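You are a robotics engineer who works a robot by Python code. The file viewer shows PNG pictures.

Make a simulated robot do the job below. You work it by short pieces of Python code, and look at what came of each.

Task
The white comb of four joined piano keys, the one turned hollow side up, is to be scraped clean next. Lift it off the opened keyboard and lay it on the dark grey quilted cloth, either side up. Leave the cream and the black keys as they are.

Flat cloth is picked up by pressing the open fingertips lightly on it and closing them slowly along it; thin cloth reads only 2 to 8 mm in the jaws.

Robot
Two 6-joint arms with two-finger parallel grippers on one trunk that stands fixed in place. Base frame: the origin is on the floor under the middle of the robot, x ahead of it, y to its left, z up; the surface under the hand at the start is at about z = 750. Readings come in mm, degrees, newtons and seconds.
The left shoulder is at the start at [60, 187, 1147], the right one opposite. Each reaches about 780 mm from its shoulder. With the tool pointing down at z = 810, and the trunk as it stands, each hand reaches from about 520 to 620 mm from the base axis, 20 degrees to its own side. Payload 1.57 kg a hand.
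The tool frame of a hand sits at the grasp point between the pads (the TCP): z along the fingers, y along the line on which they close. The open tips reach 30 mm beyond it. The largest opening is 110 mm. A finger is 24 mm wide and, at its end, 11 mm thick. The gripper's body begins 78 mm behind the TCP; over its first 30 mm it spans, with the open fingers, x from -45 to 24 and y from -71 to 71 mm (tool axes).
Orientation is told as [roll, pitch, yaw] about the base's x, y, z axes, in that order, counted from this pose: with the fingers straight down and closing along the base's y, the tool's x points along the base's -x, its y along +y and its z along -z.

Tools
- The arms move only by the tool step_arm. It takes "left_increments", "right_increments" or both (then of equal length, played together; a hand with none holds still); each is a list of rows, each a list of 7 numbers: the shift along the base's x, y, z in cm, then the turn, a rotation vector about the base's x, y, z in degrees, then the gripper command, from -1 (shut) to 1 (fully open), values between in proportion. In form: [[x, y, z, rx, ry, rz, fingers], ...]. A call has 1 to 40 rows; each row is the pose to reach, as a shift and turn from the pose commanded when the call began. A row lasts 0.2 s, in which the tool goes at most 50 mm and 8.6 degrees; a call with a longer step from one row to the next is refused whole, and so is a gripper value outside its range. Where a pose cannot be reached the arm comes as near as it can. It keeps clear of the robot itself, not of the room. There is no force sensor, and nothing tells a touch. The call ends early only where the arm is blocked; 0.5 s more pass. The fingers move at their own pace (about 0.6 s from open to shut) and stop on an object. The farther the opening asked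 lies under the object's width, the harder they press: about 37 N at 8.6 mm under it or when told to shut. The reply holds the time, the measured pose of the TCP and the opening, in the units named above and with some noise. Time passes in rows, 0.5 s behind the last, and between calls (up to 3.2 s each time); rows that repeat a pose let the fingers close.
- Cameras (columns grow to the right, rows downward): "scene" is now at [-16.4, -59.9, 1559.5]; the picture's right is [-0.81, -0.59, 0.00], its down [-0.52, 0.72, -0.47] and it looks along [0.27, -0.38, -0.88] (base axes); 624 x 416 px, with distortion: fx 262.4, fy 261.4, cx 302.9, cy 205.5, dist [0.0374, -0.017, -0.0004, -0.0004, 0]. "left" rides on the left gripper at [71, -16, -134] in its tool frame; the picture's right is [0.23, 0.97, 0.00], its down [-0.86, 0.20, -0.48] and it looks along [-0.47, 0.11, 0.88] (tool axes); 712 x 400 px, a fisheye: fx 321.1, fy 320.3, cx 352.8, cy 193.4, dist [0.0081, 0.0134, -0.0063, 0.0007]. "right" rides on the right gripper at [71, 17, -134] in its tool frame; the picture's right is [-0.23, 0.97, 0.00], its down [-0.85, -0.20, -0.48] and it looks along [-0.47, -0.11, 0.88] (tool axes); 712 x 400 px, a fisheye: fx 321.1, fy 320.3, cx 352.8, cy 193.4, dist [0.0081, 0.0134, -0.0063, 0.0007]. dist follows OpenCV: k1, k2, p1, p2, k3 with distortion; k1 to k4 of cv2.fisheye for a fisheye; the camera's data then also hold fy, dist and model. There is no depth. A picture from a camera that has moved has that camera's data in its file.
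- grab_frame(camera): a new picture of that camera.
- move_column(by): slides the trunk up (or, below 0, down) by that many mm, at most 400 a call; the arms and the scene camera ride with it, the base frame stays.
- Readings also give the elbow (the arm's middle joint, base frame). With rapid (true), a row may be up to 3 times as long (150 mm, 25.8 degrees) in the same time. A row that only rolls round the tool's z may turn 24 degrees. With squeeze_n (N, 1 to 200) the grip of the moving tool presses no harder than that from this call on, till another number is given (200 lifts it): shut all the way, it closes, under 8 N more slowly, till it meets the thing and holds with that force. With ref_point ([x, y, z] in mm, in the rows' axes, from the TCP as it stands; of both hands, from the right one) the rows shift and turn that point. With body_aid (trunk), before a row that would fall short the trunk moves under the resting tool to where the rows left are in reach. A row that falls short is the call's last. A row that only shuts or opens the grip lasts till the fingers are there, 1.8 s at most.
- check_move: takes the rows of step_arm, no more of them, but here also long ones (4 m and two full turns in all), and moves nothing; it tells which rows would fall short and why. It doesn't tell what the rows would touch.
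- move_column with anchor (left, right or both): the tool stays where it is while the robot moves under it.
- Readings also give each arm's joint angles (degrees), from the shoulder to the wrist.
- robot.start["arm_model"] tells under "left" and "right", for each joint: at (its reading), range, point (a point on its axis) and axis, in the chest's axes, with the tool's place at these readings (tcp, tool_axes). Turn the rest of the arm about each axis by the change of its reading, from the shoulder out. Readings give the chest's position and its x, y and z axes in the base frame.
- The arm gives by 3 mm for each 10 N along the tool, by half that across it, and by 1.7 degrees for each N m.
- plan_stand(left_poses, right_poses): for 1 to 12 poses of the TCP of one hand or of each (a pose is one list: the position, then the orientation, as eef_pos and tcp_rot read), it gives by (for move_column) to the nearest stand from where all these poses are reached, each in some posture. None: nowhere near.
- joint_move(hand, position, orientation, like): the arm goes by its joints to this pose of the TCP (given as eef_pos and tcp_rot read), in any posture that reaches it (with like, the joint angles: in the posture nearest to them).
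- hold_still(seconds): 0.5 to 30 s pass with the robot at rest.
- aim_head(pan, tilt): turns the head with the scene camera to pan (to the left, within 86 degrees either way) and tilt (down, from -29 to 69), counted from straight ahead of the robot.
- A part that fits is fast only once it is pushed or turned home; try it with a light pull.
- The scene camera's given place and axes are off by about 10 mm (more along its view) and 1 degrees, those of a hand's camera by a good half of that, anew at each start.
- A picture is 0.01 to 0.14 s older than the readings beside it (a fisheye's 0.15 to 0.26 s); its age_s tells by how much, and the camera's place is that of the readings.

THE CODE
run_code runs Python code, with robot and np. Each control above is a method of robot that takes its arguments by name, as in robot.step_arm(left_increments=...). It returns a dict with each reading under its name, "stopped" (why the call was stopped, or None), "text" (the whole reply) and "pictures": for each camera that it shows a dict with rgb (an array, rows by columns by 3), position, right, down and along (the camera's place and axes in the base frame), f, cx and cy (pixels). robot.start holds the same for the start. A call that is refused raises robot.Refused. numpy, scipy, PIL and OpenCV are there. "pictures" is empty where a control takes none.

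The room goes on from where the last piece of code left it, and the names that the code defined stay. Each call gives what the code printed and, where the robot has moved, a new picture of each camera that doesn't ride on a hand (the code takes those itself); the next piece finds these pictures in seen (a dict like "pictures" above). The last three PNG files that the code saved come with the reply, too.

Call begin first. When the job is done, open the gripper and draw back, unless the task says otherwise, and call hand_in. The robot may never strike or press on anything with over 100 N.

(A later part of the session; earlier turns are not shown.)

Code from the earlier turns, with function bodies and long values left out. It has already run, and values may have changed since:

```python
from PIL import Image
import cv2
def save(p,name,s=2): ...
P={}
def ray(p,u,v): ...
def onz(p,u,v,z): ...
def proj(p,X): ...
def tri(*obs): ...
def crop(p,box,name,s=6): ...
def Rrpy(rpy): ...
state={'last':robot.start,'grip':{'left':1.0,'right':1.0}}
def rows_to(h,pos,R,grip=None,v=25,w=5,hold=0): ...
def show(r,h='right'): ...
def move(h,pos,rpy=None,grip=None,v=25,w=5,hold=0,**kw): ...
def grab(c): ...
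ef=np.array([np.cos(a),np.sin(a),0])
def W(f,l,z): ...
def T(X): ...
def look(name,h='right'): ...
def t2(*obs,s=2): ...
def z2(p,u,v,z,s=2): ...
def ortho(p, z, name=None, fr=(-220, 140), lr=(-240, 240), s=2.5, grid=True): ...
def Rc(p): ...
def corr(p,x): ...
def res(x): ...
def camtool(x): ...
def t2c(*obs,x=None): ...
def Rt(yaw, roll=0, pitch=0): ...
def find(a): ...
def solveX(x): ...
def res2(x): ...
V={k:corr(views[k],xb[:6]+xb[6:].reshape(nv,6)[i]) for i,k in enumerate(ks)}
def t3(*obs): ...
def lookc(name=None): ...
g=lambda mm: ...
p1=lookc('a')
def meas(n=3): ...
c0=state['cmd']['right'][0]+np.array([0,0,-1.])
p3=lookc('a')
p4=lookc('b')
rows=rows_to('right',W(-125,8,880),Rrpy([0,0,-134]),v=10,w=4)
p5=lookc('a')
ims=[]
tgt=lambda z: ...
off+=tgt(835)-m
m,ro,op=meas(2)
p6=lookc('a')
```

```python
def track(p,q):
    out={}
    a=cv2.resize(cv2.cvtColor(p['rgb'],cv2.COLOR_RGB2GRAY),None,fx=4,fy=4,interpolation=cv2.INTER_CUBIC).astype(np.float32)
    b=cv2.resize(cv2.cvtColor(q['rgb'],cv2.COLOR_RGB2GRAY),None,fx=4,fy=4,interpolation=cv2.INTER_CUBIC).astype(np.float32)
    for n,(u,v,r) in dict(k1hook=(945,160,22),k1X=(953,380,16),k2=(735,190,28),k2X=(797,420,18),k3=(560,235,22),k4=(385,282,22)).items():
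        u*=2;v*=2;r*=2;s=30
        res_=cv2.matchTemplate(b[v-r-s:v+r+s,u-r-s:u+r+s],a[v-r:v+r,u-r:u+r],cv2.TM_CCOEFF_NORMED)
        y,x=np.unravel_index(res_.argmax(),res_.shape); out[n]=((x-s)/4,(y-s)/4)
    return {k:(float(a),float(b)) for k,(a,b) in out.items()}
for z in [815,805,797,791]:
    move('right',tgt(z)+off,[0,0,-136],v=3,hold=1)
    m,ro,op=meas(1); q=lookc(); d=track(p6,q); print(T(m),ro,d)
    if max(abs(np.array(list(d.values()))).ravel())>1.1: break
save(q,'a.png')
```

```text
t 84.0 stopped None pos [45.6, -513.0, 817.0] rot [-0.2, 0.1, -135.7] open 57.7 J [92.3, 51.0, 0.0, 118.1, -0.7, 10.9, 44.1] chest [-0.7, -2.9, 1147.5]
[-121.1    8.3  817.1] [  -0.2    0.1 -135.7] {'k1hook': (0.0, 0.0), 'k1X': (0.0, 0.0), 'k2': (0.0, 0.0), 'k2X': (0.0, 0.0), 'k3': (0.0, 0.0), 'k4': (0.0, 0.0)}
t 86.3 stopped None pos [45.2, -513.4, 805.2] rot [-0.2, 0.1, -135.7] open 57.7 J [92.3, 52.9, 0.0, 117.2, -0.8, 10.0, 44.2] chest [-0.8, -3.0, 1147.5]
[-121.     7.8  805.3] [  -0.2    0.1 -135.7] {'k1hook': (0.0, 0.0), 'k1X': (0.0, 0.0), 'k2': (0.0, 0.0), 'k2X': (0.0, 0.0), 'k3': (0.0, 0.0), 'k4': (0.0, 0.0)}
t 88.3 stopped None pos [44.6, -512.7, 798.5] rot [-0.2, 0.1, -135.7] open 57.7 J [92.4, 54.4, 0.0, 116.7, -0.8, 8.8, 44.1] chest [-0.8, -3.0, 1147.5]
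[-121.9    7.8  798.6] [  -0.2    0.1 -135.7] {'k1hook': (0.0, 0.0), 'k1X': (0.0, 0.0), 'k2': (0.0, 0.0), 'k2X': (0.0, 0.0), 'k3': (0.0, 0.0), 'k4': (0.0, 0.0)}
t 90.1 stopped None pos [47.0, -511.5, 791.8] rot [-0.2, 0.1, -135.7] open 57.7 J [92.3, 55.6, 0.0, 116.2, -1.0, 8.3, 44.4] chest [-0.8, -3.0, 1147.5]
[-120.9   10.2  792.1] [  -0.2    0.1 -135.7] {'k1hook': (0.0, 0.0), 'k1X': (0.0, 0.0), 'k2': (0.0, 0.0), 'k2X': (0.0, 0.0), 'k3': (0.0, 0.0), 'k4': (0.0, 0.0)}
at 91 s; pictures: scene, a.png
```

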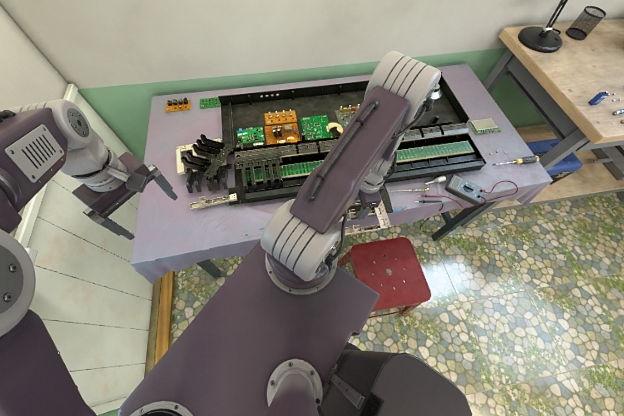

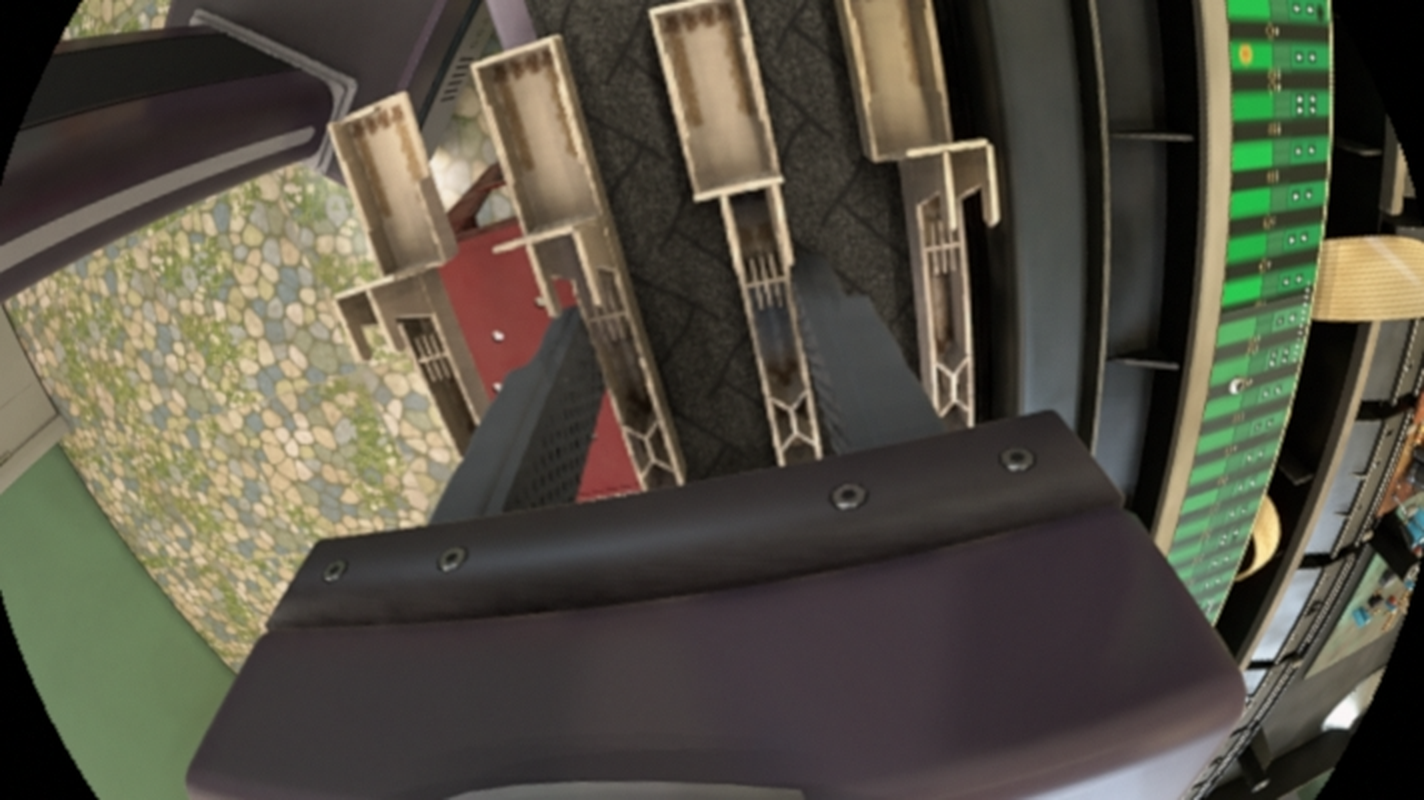

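```python
print('flat reference',track(p6,p3))
off+=1.5*ef
for z in [789,787,785.5,784]:
    move('right',tgt(z)+off,[0,0,-136],v=2,hold=1)
    m,ro,op=meas(1); q=lookc(); d=track(p6,q); print(T(m),ro,d)
    if d['k1hook'][0]>=1.25 or max(abs(np.array(d['k2']+d['k3'])))>0.4: break
save(q,'a.png')
```

```text
flat reference {'k1hook': (1.25, 0.75), 'k1X': (0.25, 0.25), 'k2': (0.0, -0.75), 'k2X': (0.0, -0.25), 'k3': (0.25, -0.75), 'k4': (4.25, -0.25)}
t 91.9 stopped None pos [47.9, -512.4, 790.0] rot [-0.2, 0.1, -135.7] open 57.7 J [92.1, 56.0, 0.0, 115.8, -0.9, 8.2, 44.5] chest [-0.7, -3.0, 1147.5]
[-119.8   10.2  790.1] [  -0.2    0.1 -135.7] {'k1hook': (0.0, 0.0), 'k1X': (0.0, 0.0), 'k2': (0.0, 0.0), 'k2X': (0.0, 0.0), 'k3': (0.0, 0.0), 'k4': (0.0, 0.0)}
t 93.6 stopped None pos [47.6, -513.3, 787.7] rot [-0.2, 0.1, -135.7] open 57.7 J [92.2, 56.5, 0.0, 115.6, -0.9, 7.9, 44.3] chest [-0.8, -3.0, 1147.5]
[-119.4    9.6  787.7] [  -0.2    0.1 -135.7] {'k1hook': (0.5, 0.75), 'k1X': (0.0, 0.25), 'k2': (0.0, 0.0), 'k2X': (0.0, 0.0), 'k3': (0.0, 0.0), 'k4': (-0.25, 0.25)}
t 95.4 stopped None pos [48.1, -512.3, 787.7] rot [-0.2, 0.1, -135.7] open 57.7 J [92.2, 56.8, 0.0, 115.4, -0.6, 7.8, 44.1] chest [-0.8, -2.9, 1147.5]
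[-119.5   10.5  787.7] [  -0.2    0.1 -135.7] {'k1hook': (1.25, 1.25), 'k1X': (0.0, 0.5), 'k2': (0.0, 0.0), 'k2X': (0.0, 0.0), 'k3': (0.0, 0.0), 'k4': (-0.5, 0.75)}
at 97 s; pictures: scene, a.png
```

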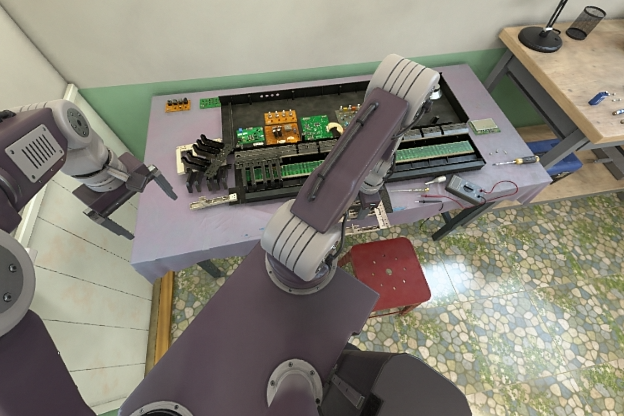

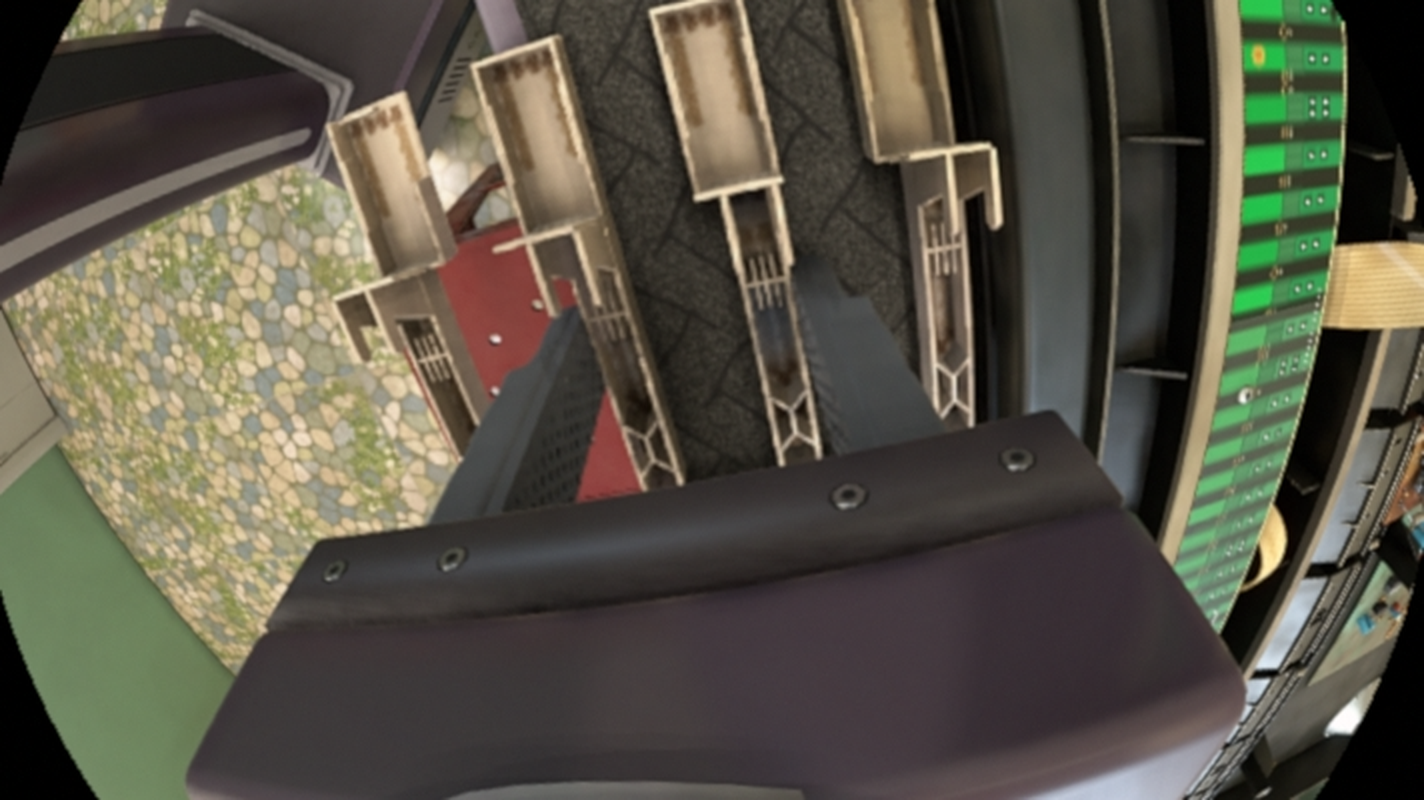

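```python
move('right',tgt(784.5)+off,[0,0,-136],v=2,hold=1)
m,ro,op=meas(1); q=lookc(); print(T(m),track(p6,q))
move('right',state['cmd']['right'][0],grip=g(62),hold=5)
robot.hold_still(seconds=1.5); q2=lookc('a'); print(track(p6,q2))
robot.hold_still(seconds=3); q3=lookc(); print(track(p6,q3))
```

```text
t 97.0 stopped None pos [47.0, -512.9, 786.8] rot [-0.1, 0.2, -135.7] open 57.6 J [92.3, 57.0, 0.0, 115.3, -0.2, 7.8, 43.6] chest [-0.7, -2.8, 1147.5]
[-120.     9.1  786.8] {'k1hook': (1.75, 1.75), 'k1X': (0.25, 0.5), 'k2': (0.0, 0.0), 'k2X': (0.0, 0.0), 'k3': (0.0, 0.0), 'k4': (-0.5, 0.75)}
t 99.7 stopped None pos [47.3, -513.0, 786.3] rot [-0.2, 0.1, -136.2] open 62.5 J [92.2, 57.1, 0.0, 115.2, -0.2, 7.9, 44.2] chest [-0.8, -2.8, 1147.5]
{'k1hook': (-0.5, 1.5), 'k1X': (-0.25, 1.25), 'k2': (-2.75, 1.0), 'k2X': (-0.75, 0.5), 'k3': (-3.0, 1.75), 'k4': (-1.25, 1.0)}
{'k1hook': (-0.5, 1.25), 'k1X': (-0.25, 1.25), 'k2': (-2.75, 1.0), 'k2X': (-0.75, 0.5), 'k3': (-3.0, 1.75), 'k4': (-1.25, 1.0)}
at 105 s; pictures: scene, a.png
```

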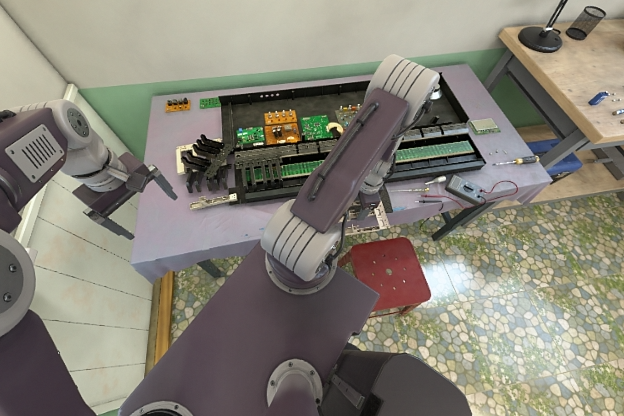

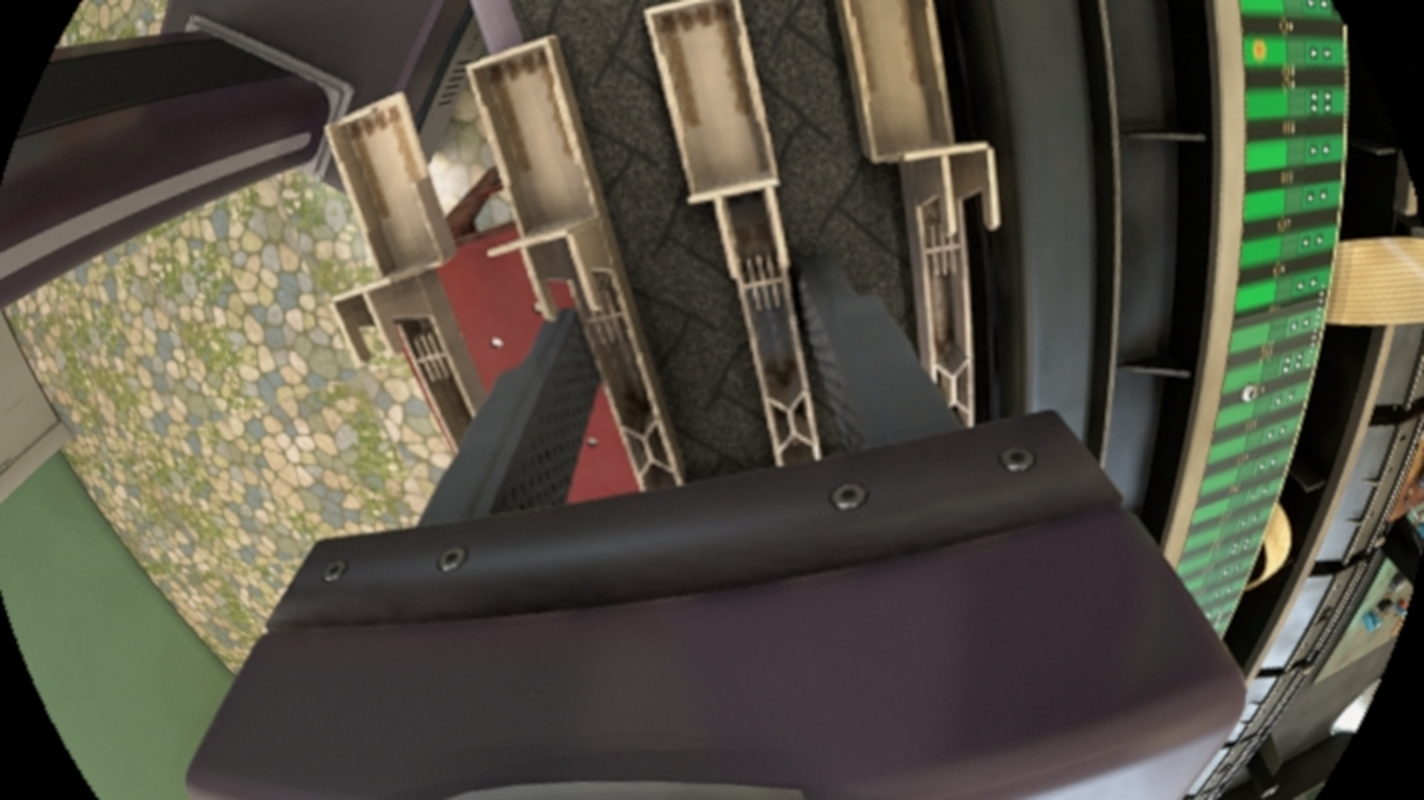

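```python
c1=state['cmd']['right'][0]
move('right',c1,grip=g(73),hold=4)
q4=lookc(); print(track(q3,q4))
move('right',c1+np.array([0,0,20]),v=4)
move('right',c1+np.array([0,0,110]),v=12)
move('right',W(-60,-20,905),[0,0,-136],grip=1,v=15,hold=3)
e1=lookc('a')
move('right',W(-20,10,915),[0,0,-48],v=15,w=7,hold=2)
e2=lookc('b')
ortho(e2,765,'o1.png',(-220,10),(-160,200),3.5);
```

```text
t 106.8 stopped None pos [46.8, -513.1, 786.5] rot [-0.2, 0.2, -136.2] open 73.3 J [92.3, 57.0, 0.0, 115.1, -0.2, 8.0, 44.1] chest [-0.8, -2.8, 1147.5]
{'k1hook': (0.75, -1.0), 'k1X': (7.5, -7.5), 'k2': (0.5, -1.0), 'k2X': (0.5, -0.75), 'k3': (0.75, -1.25), 'k4': (0.5, -1.0)}
t 108.7 stopped None pos [45.3, -513.2, 806.8] rot [-0.2, 0.1, -136.2] open 73.3 J [92.5, 53.0, 0.0, 117.1, -0.2, 10.0, 44.0] chest [-0.8, -2.7, 1147.5]
t 110.7 stopped None pos [47.2, -513.6, 896.1] rot [-0.2, 0.1, -136.2] open 73.3 J [92.3, 36.0, 0.0, 120.7, -0.1, 23.4, 44.0] chest [0.7, -2.4, 1147.3]
t 112.4 stopped None pos [68.2, -576.2, 905.7] rot [-0.3, 0.2, -136.2] open 109.5 J [88.7, 42.1, 0.0, 102.7, -0.1, 35.4, 47.6] chest [0.7, -2.7, 1147.3]
t 116.2 stopped None pos [119.6, -580.5, 914.7] rot [0.0, 0.2, -47.9] open 109.5 J [81.2, 41.6, 0.0, 100.7, -0.2, 37.6, -33.2] chest [0.9, -2.7, 1147.3]
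at 117 s; pictures: scene, a.png, b.png, o1.png
```

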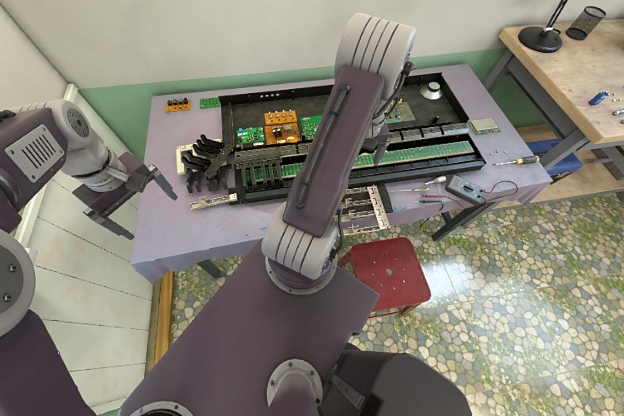

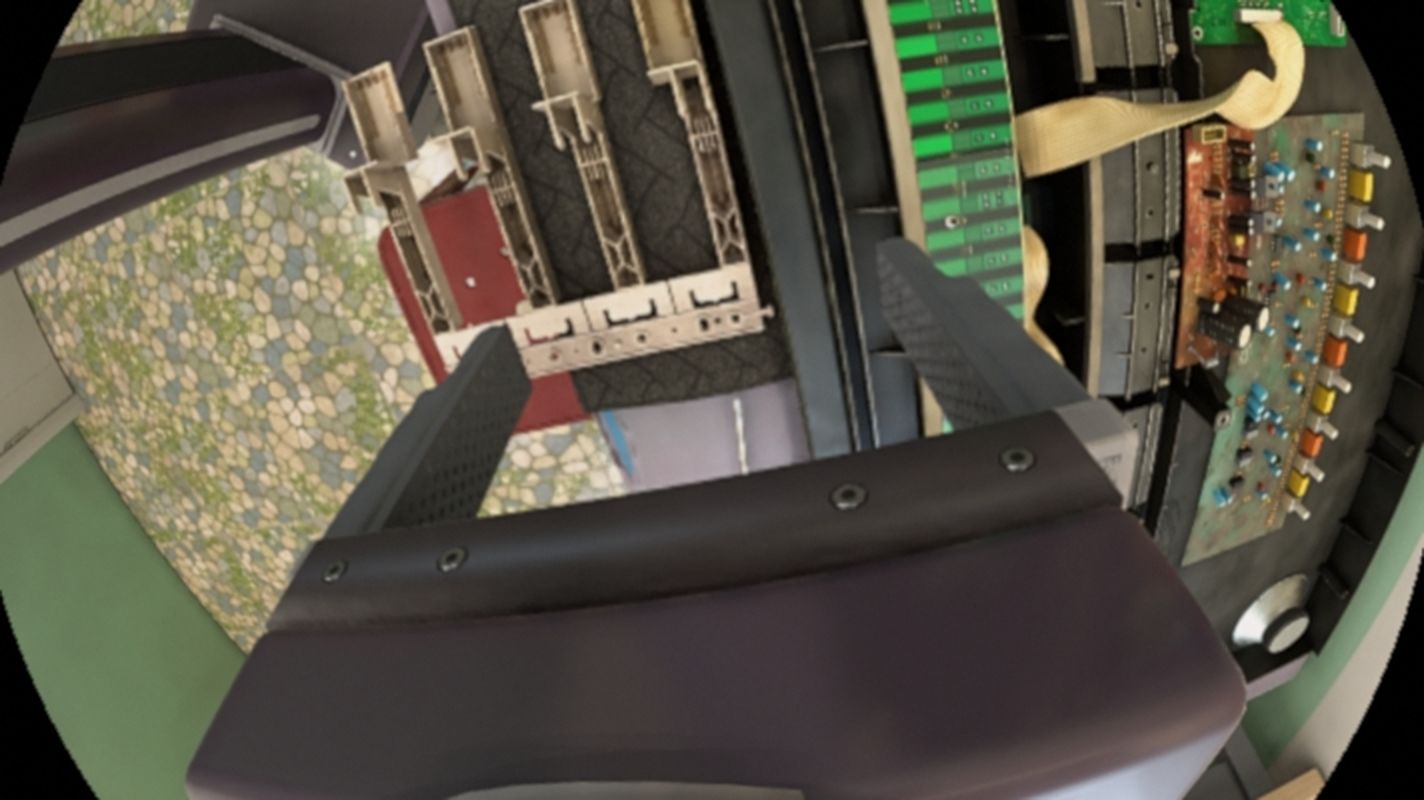

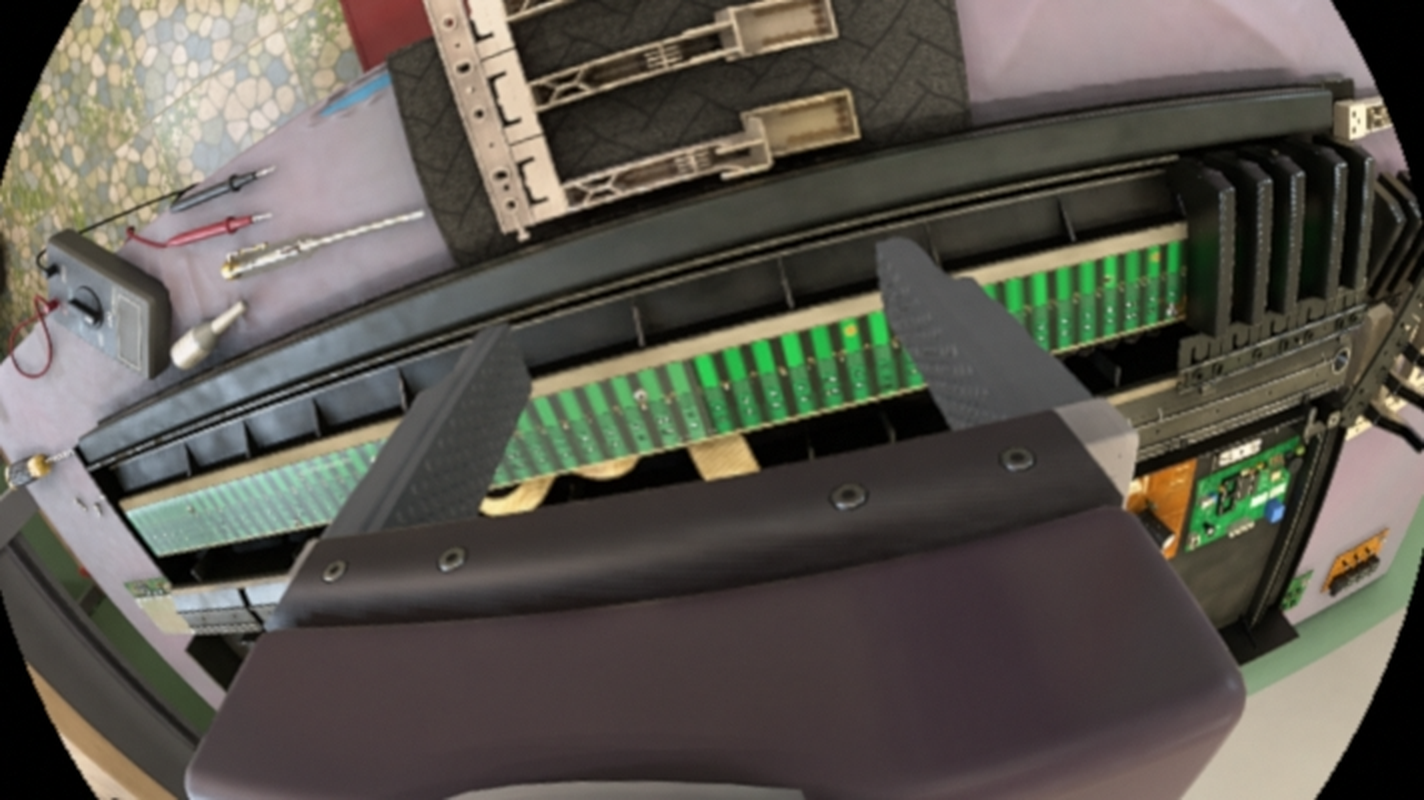

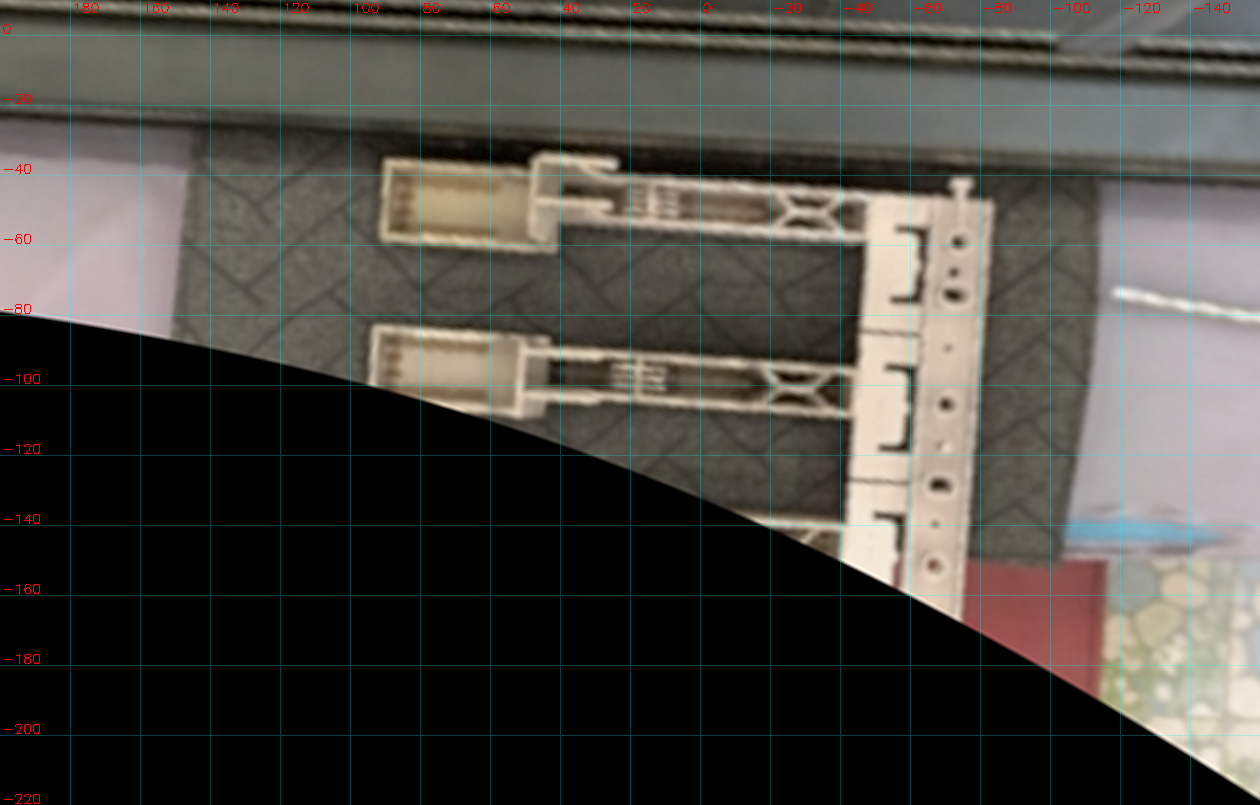

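```python
move('right',W(-150,10,940),[0,0,-48],v=20,hold=2)
e3=lookc('a')
robot.hold_still(seconds=10); e4=lookc()
a_=cv2.cvtColor(e3['rgb'],cv2.COLOR_RGB2GRAY).astype(np.float32);b_=cv2.cvtColor(e4['rgb'],cv2.COLOR_RGB2GRAY).astype(np.float32)
print('shift over 10 s',cv2.phaseCorrelate(a_[40:230,280:430].copy(),b_[40:230,280:430].copy()))
ortho(e4,760,'o1.png',(-230,0),(-160,200),3.5)
move('right',[363,-382,1010],[0,0,0],v=25,hold=2)
robot.hold_still(seconds=1)
s2=grab('scene')
Image.fromarray(np.vstack([cv2.resize(x['rgb'][50:280,120:570],None,fx=3,fy=3,interpolation=cv2.INTER_CUBIC) for x in (P['scene'],s2)])).save('cmp.png')
```

```text
t 118.7 stopped None pos [26.5, -492.3, 940.8] rot [-0.2, 0.1, -48.0] open 109.5 J [96.4, 25.9, 0.0, 125.5, -0.1, 28.4, -48.3] chest [0.7, -2.7, 1147.3]
shift over 10 s ((0.05724258236861601, 0.2659838076708496), 0.9729165964656405)
t 133.5 stopped None pos [362.7, -381.6, 1010.9] rot [-0.1, 0.0, 0.1] open 109.5 J [32.5, 23.9, 0.0, 107.2, 0.0, 48.8, -32.6] chest [0.9, -2.5, 1147.1]
at 135 s; pictures: scene, a.png, o1.png, cmp.png
```

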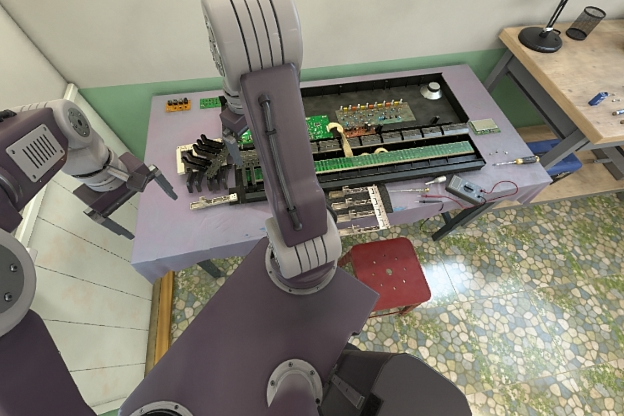

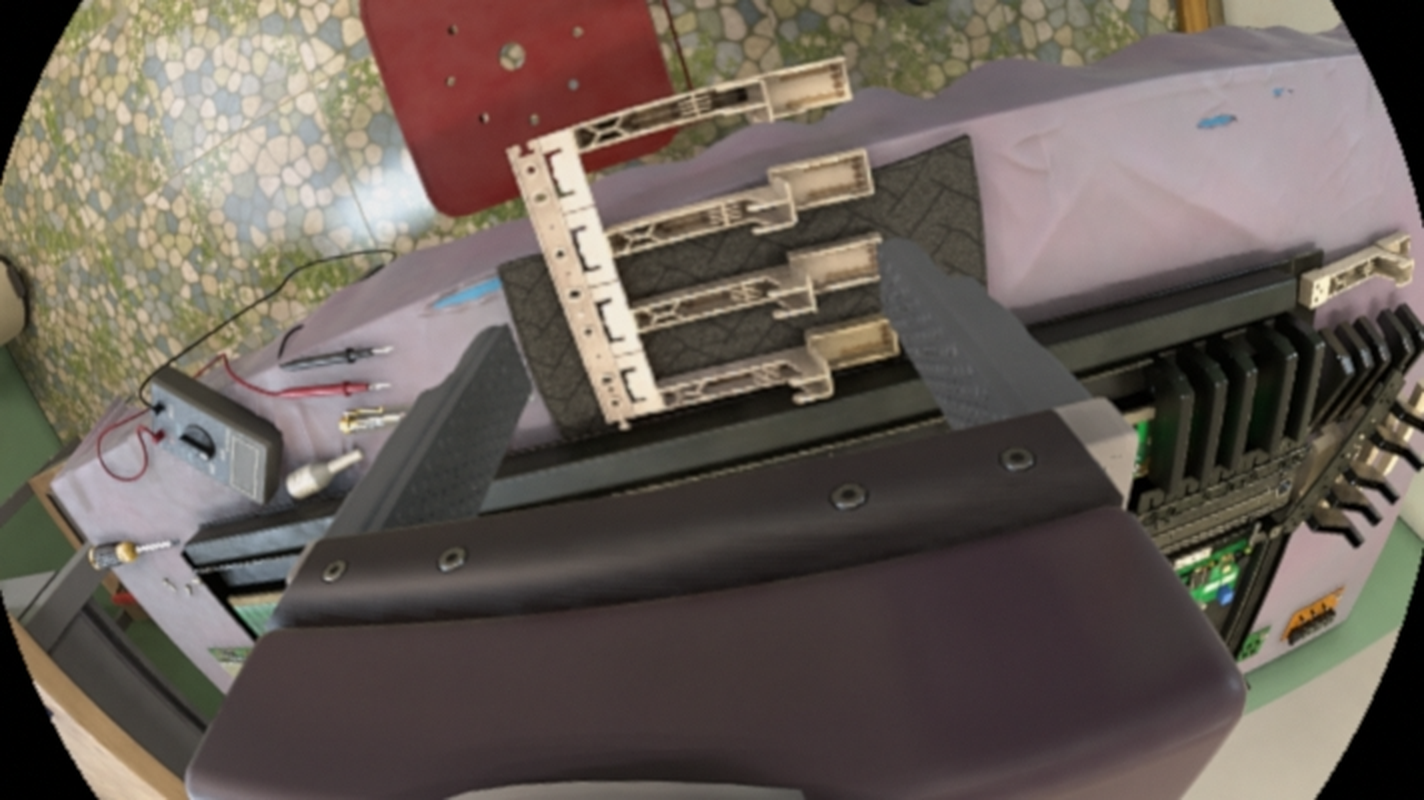

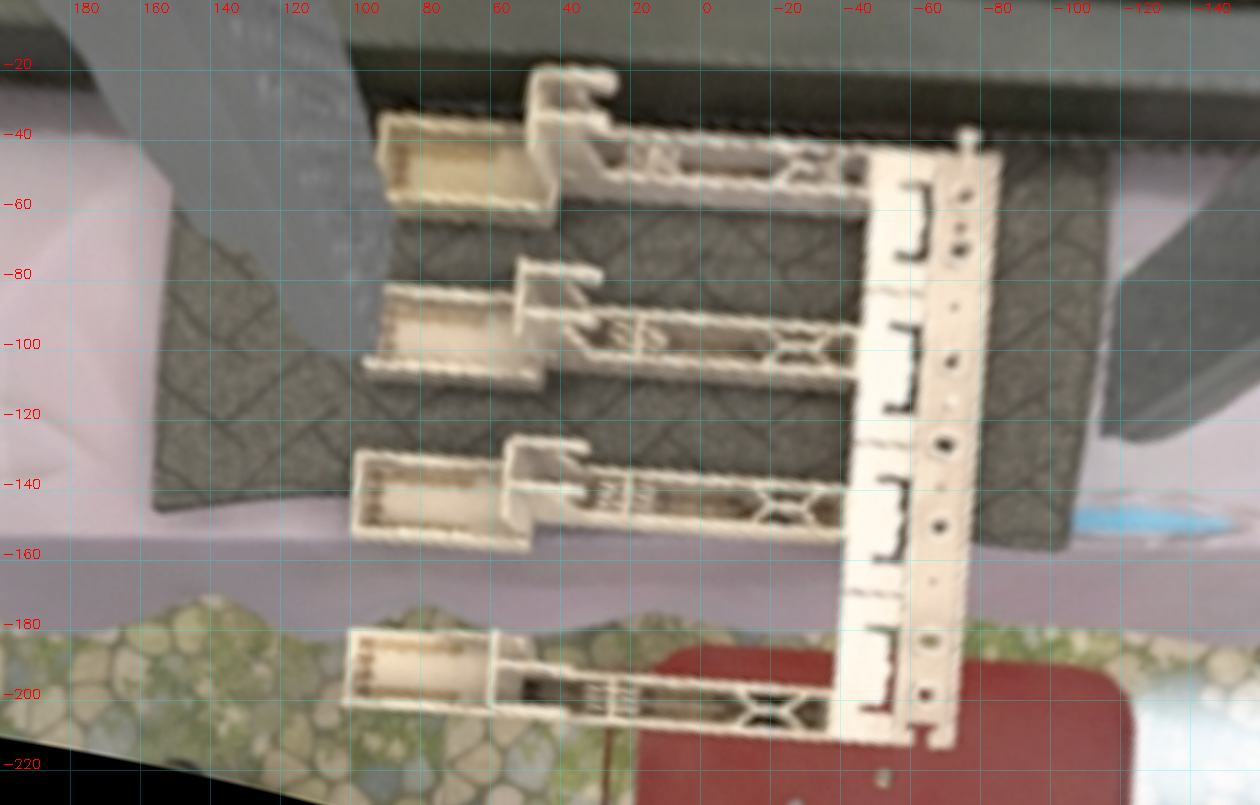

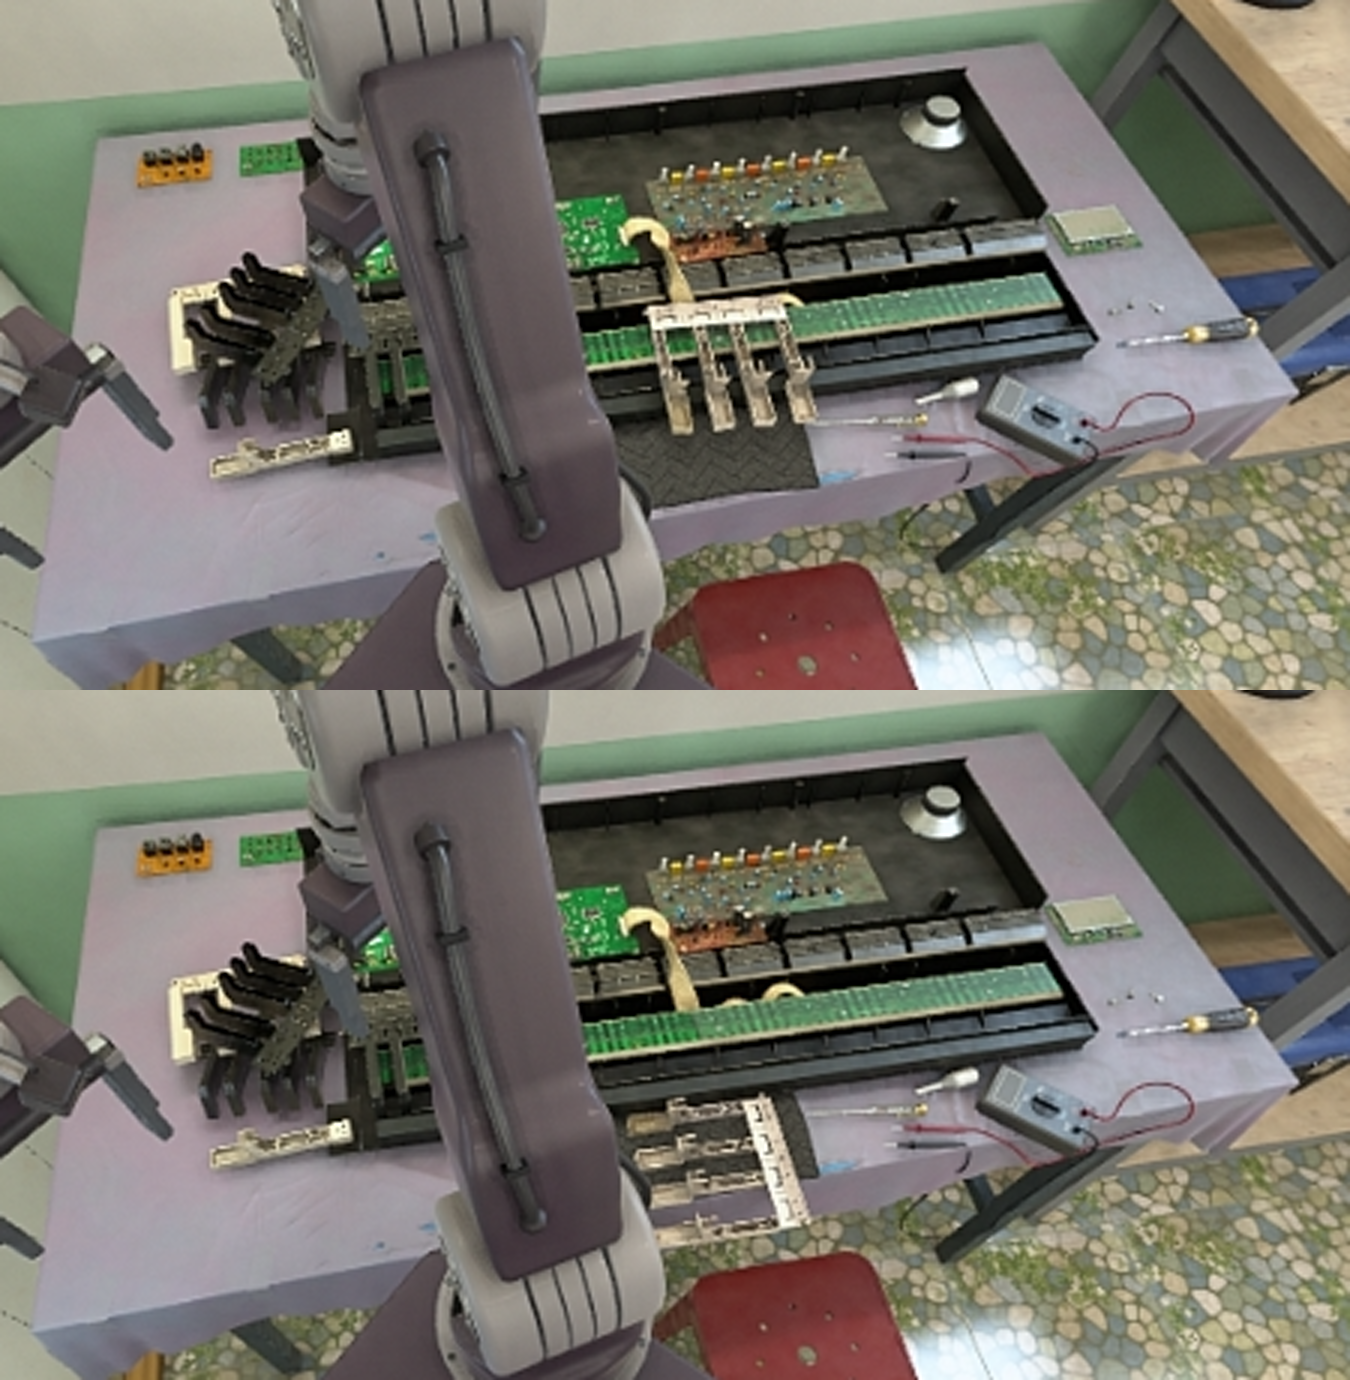

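Request:
hand_in()

```text
Handed in.
```

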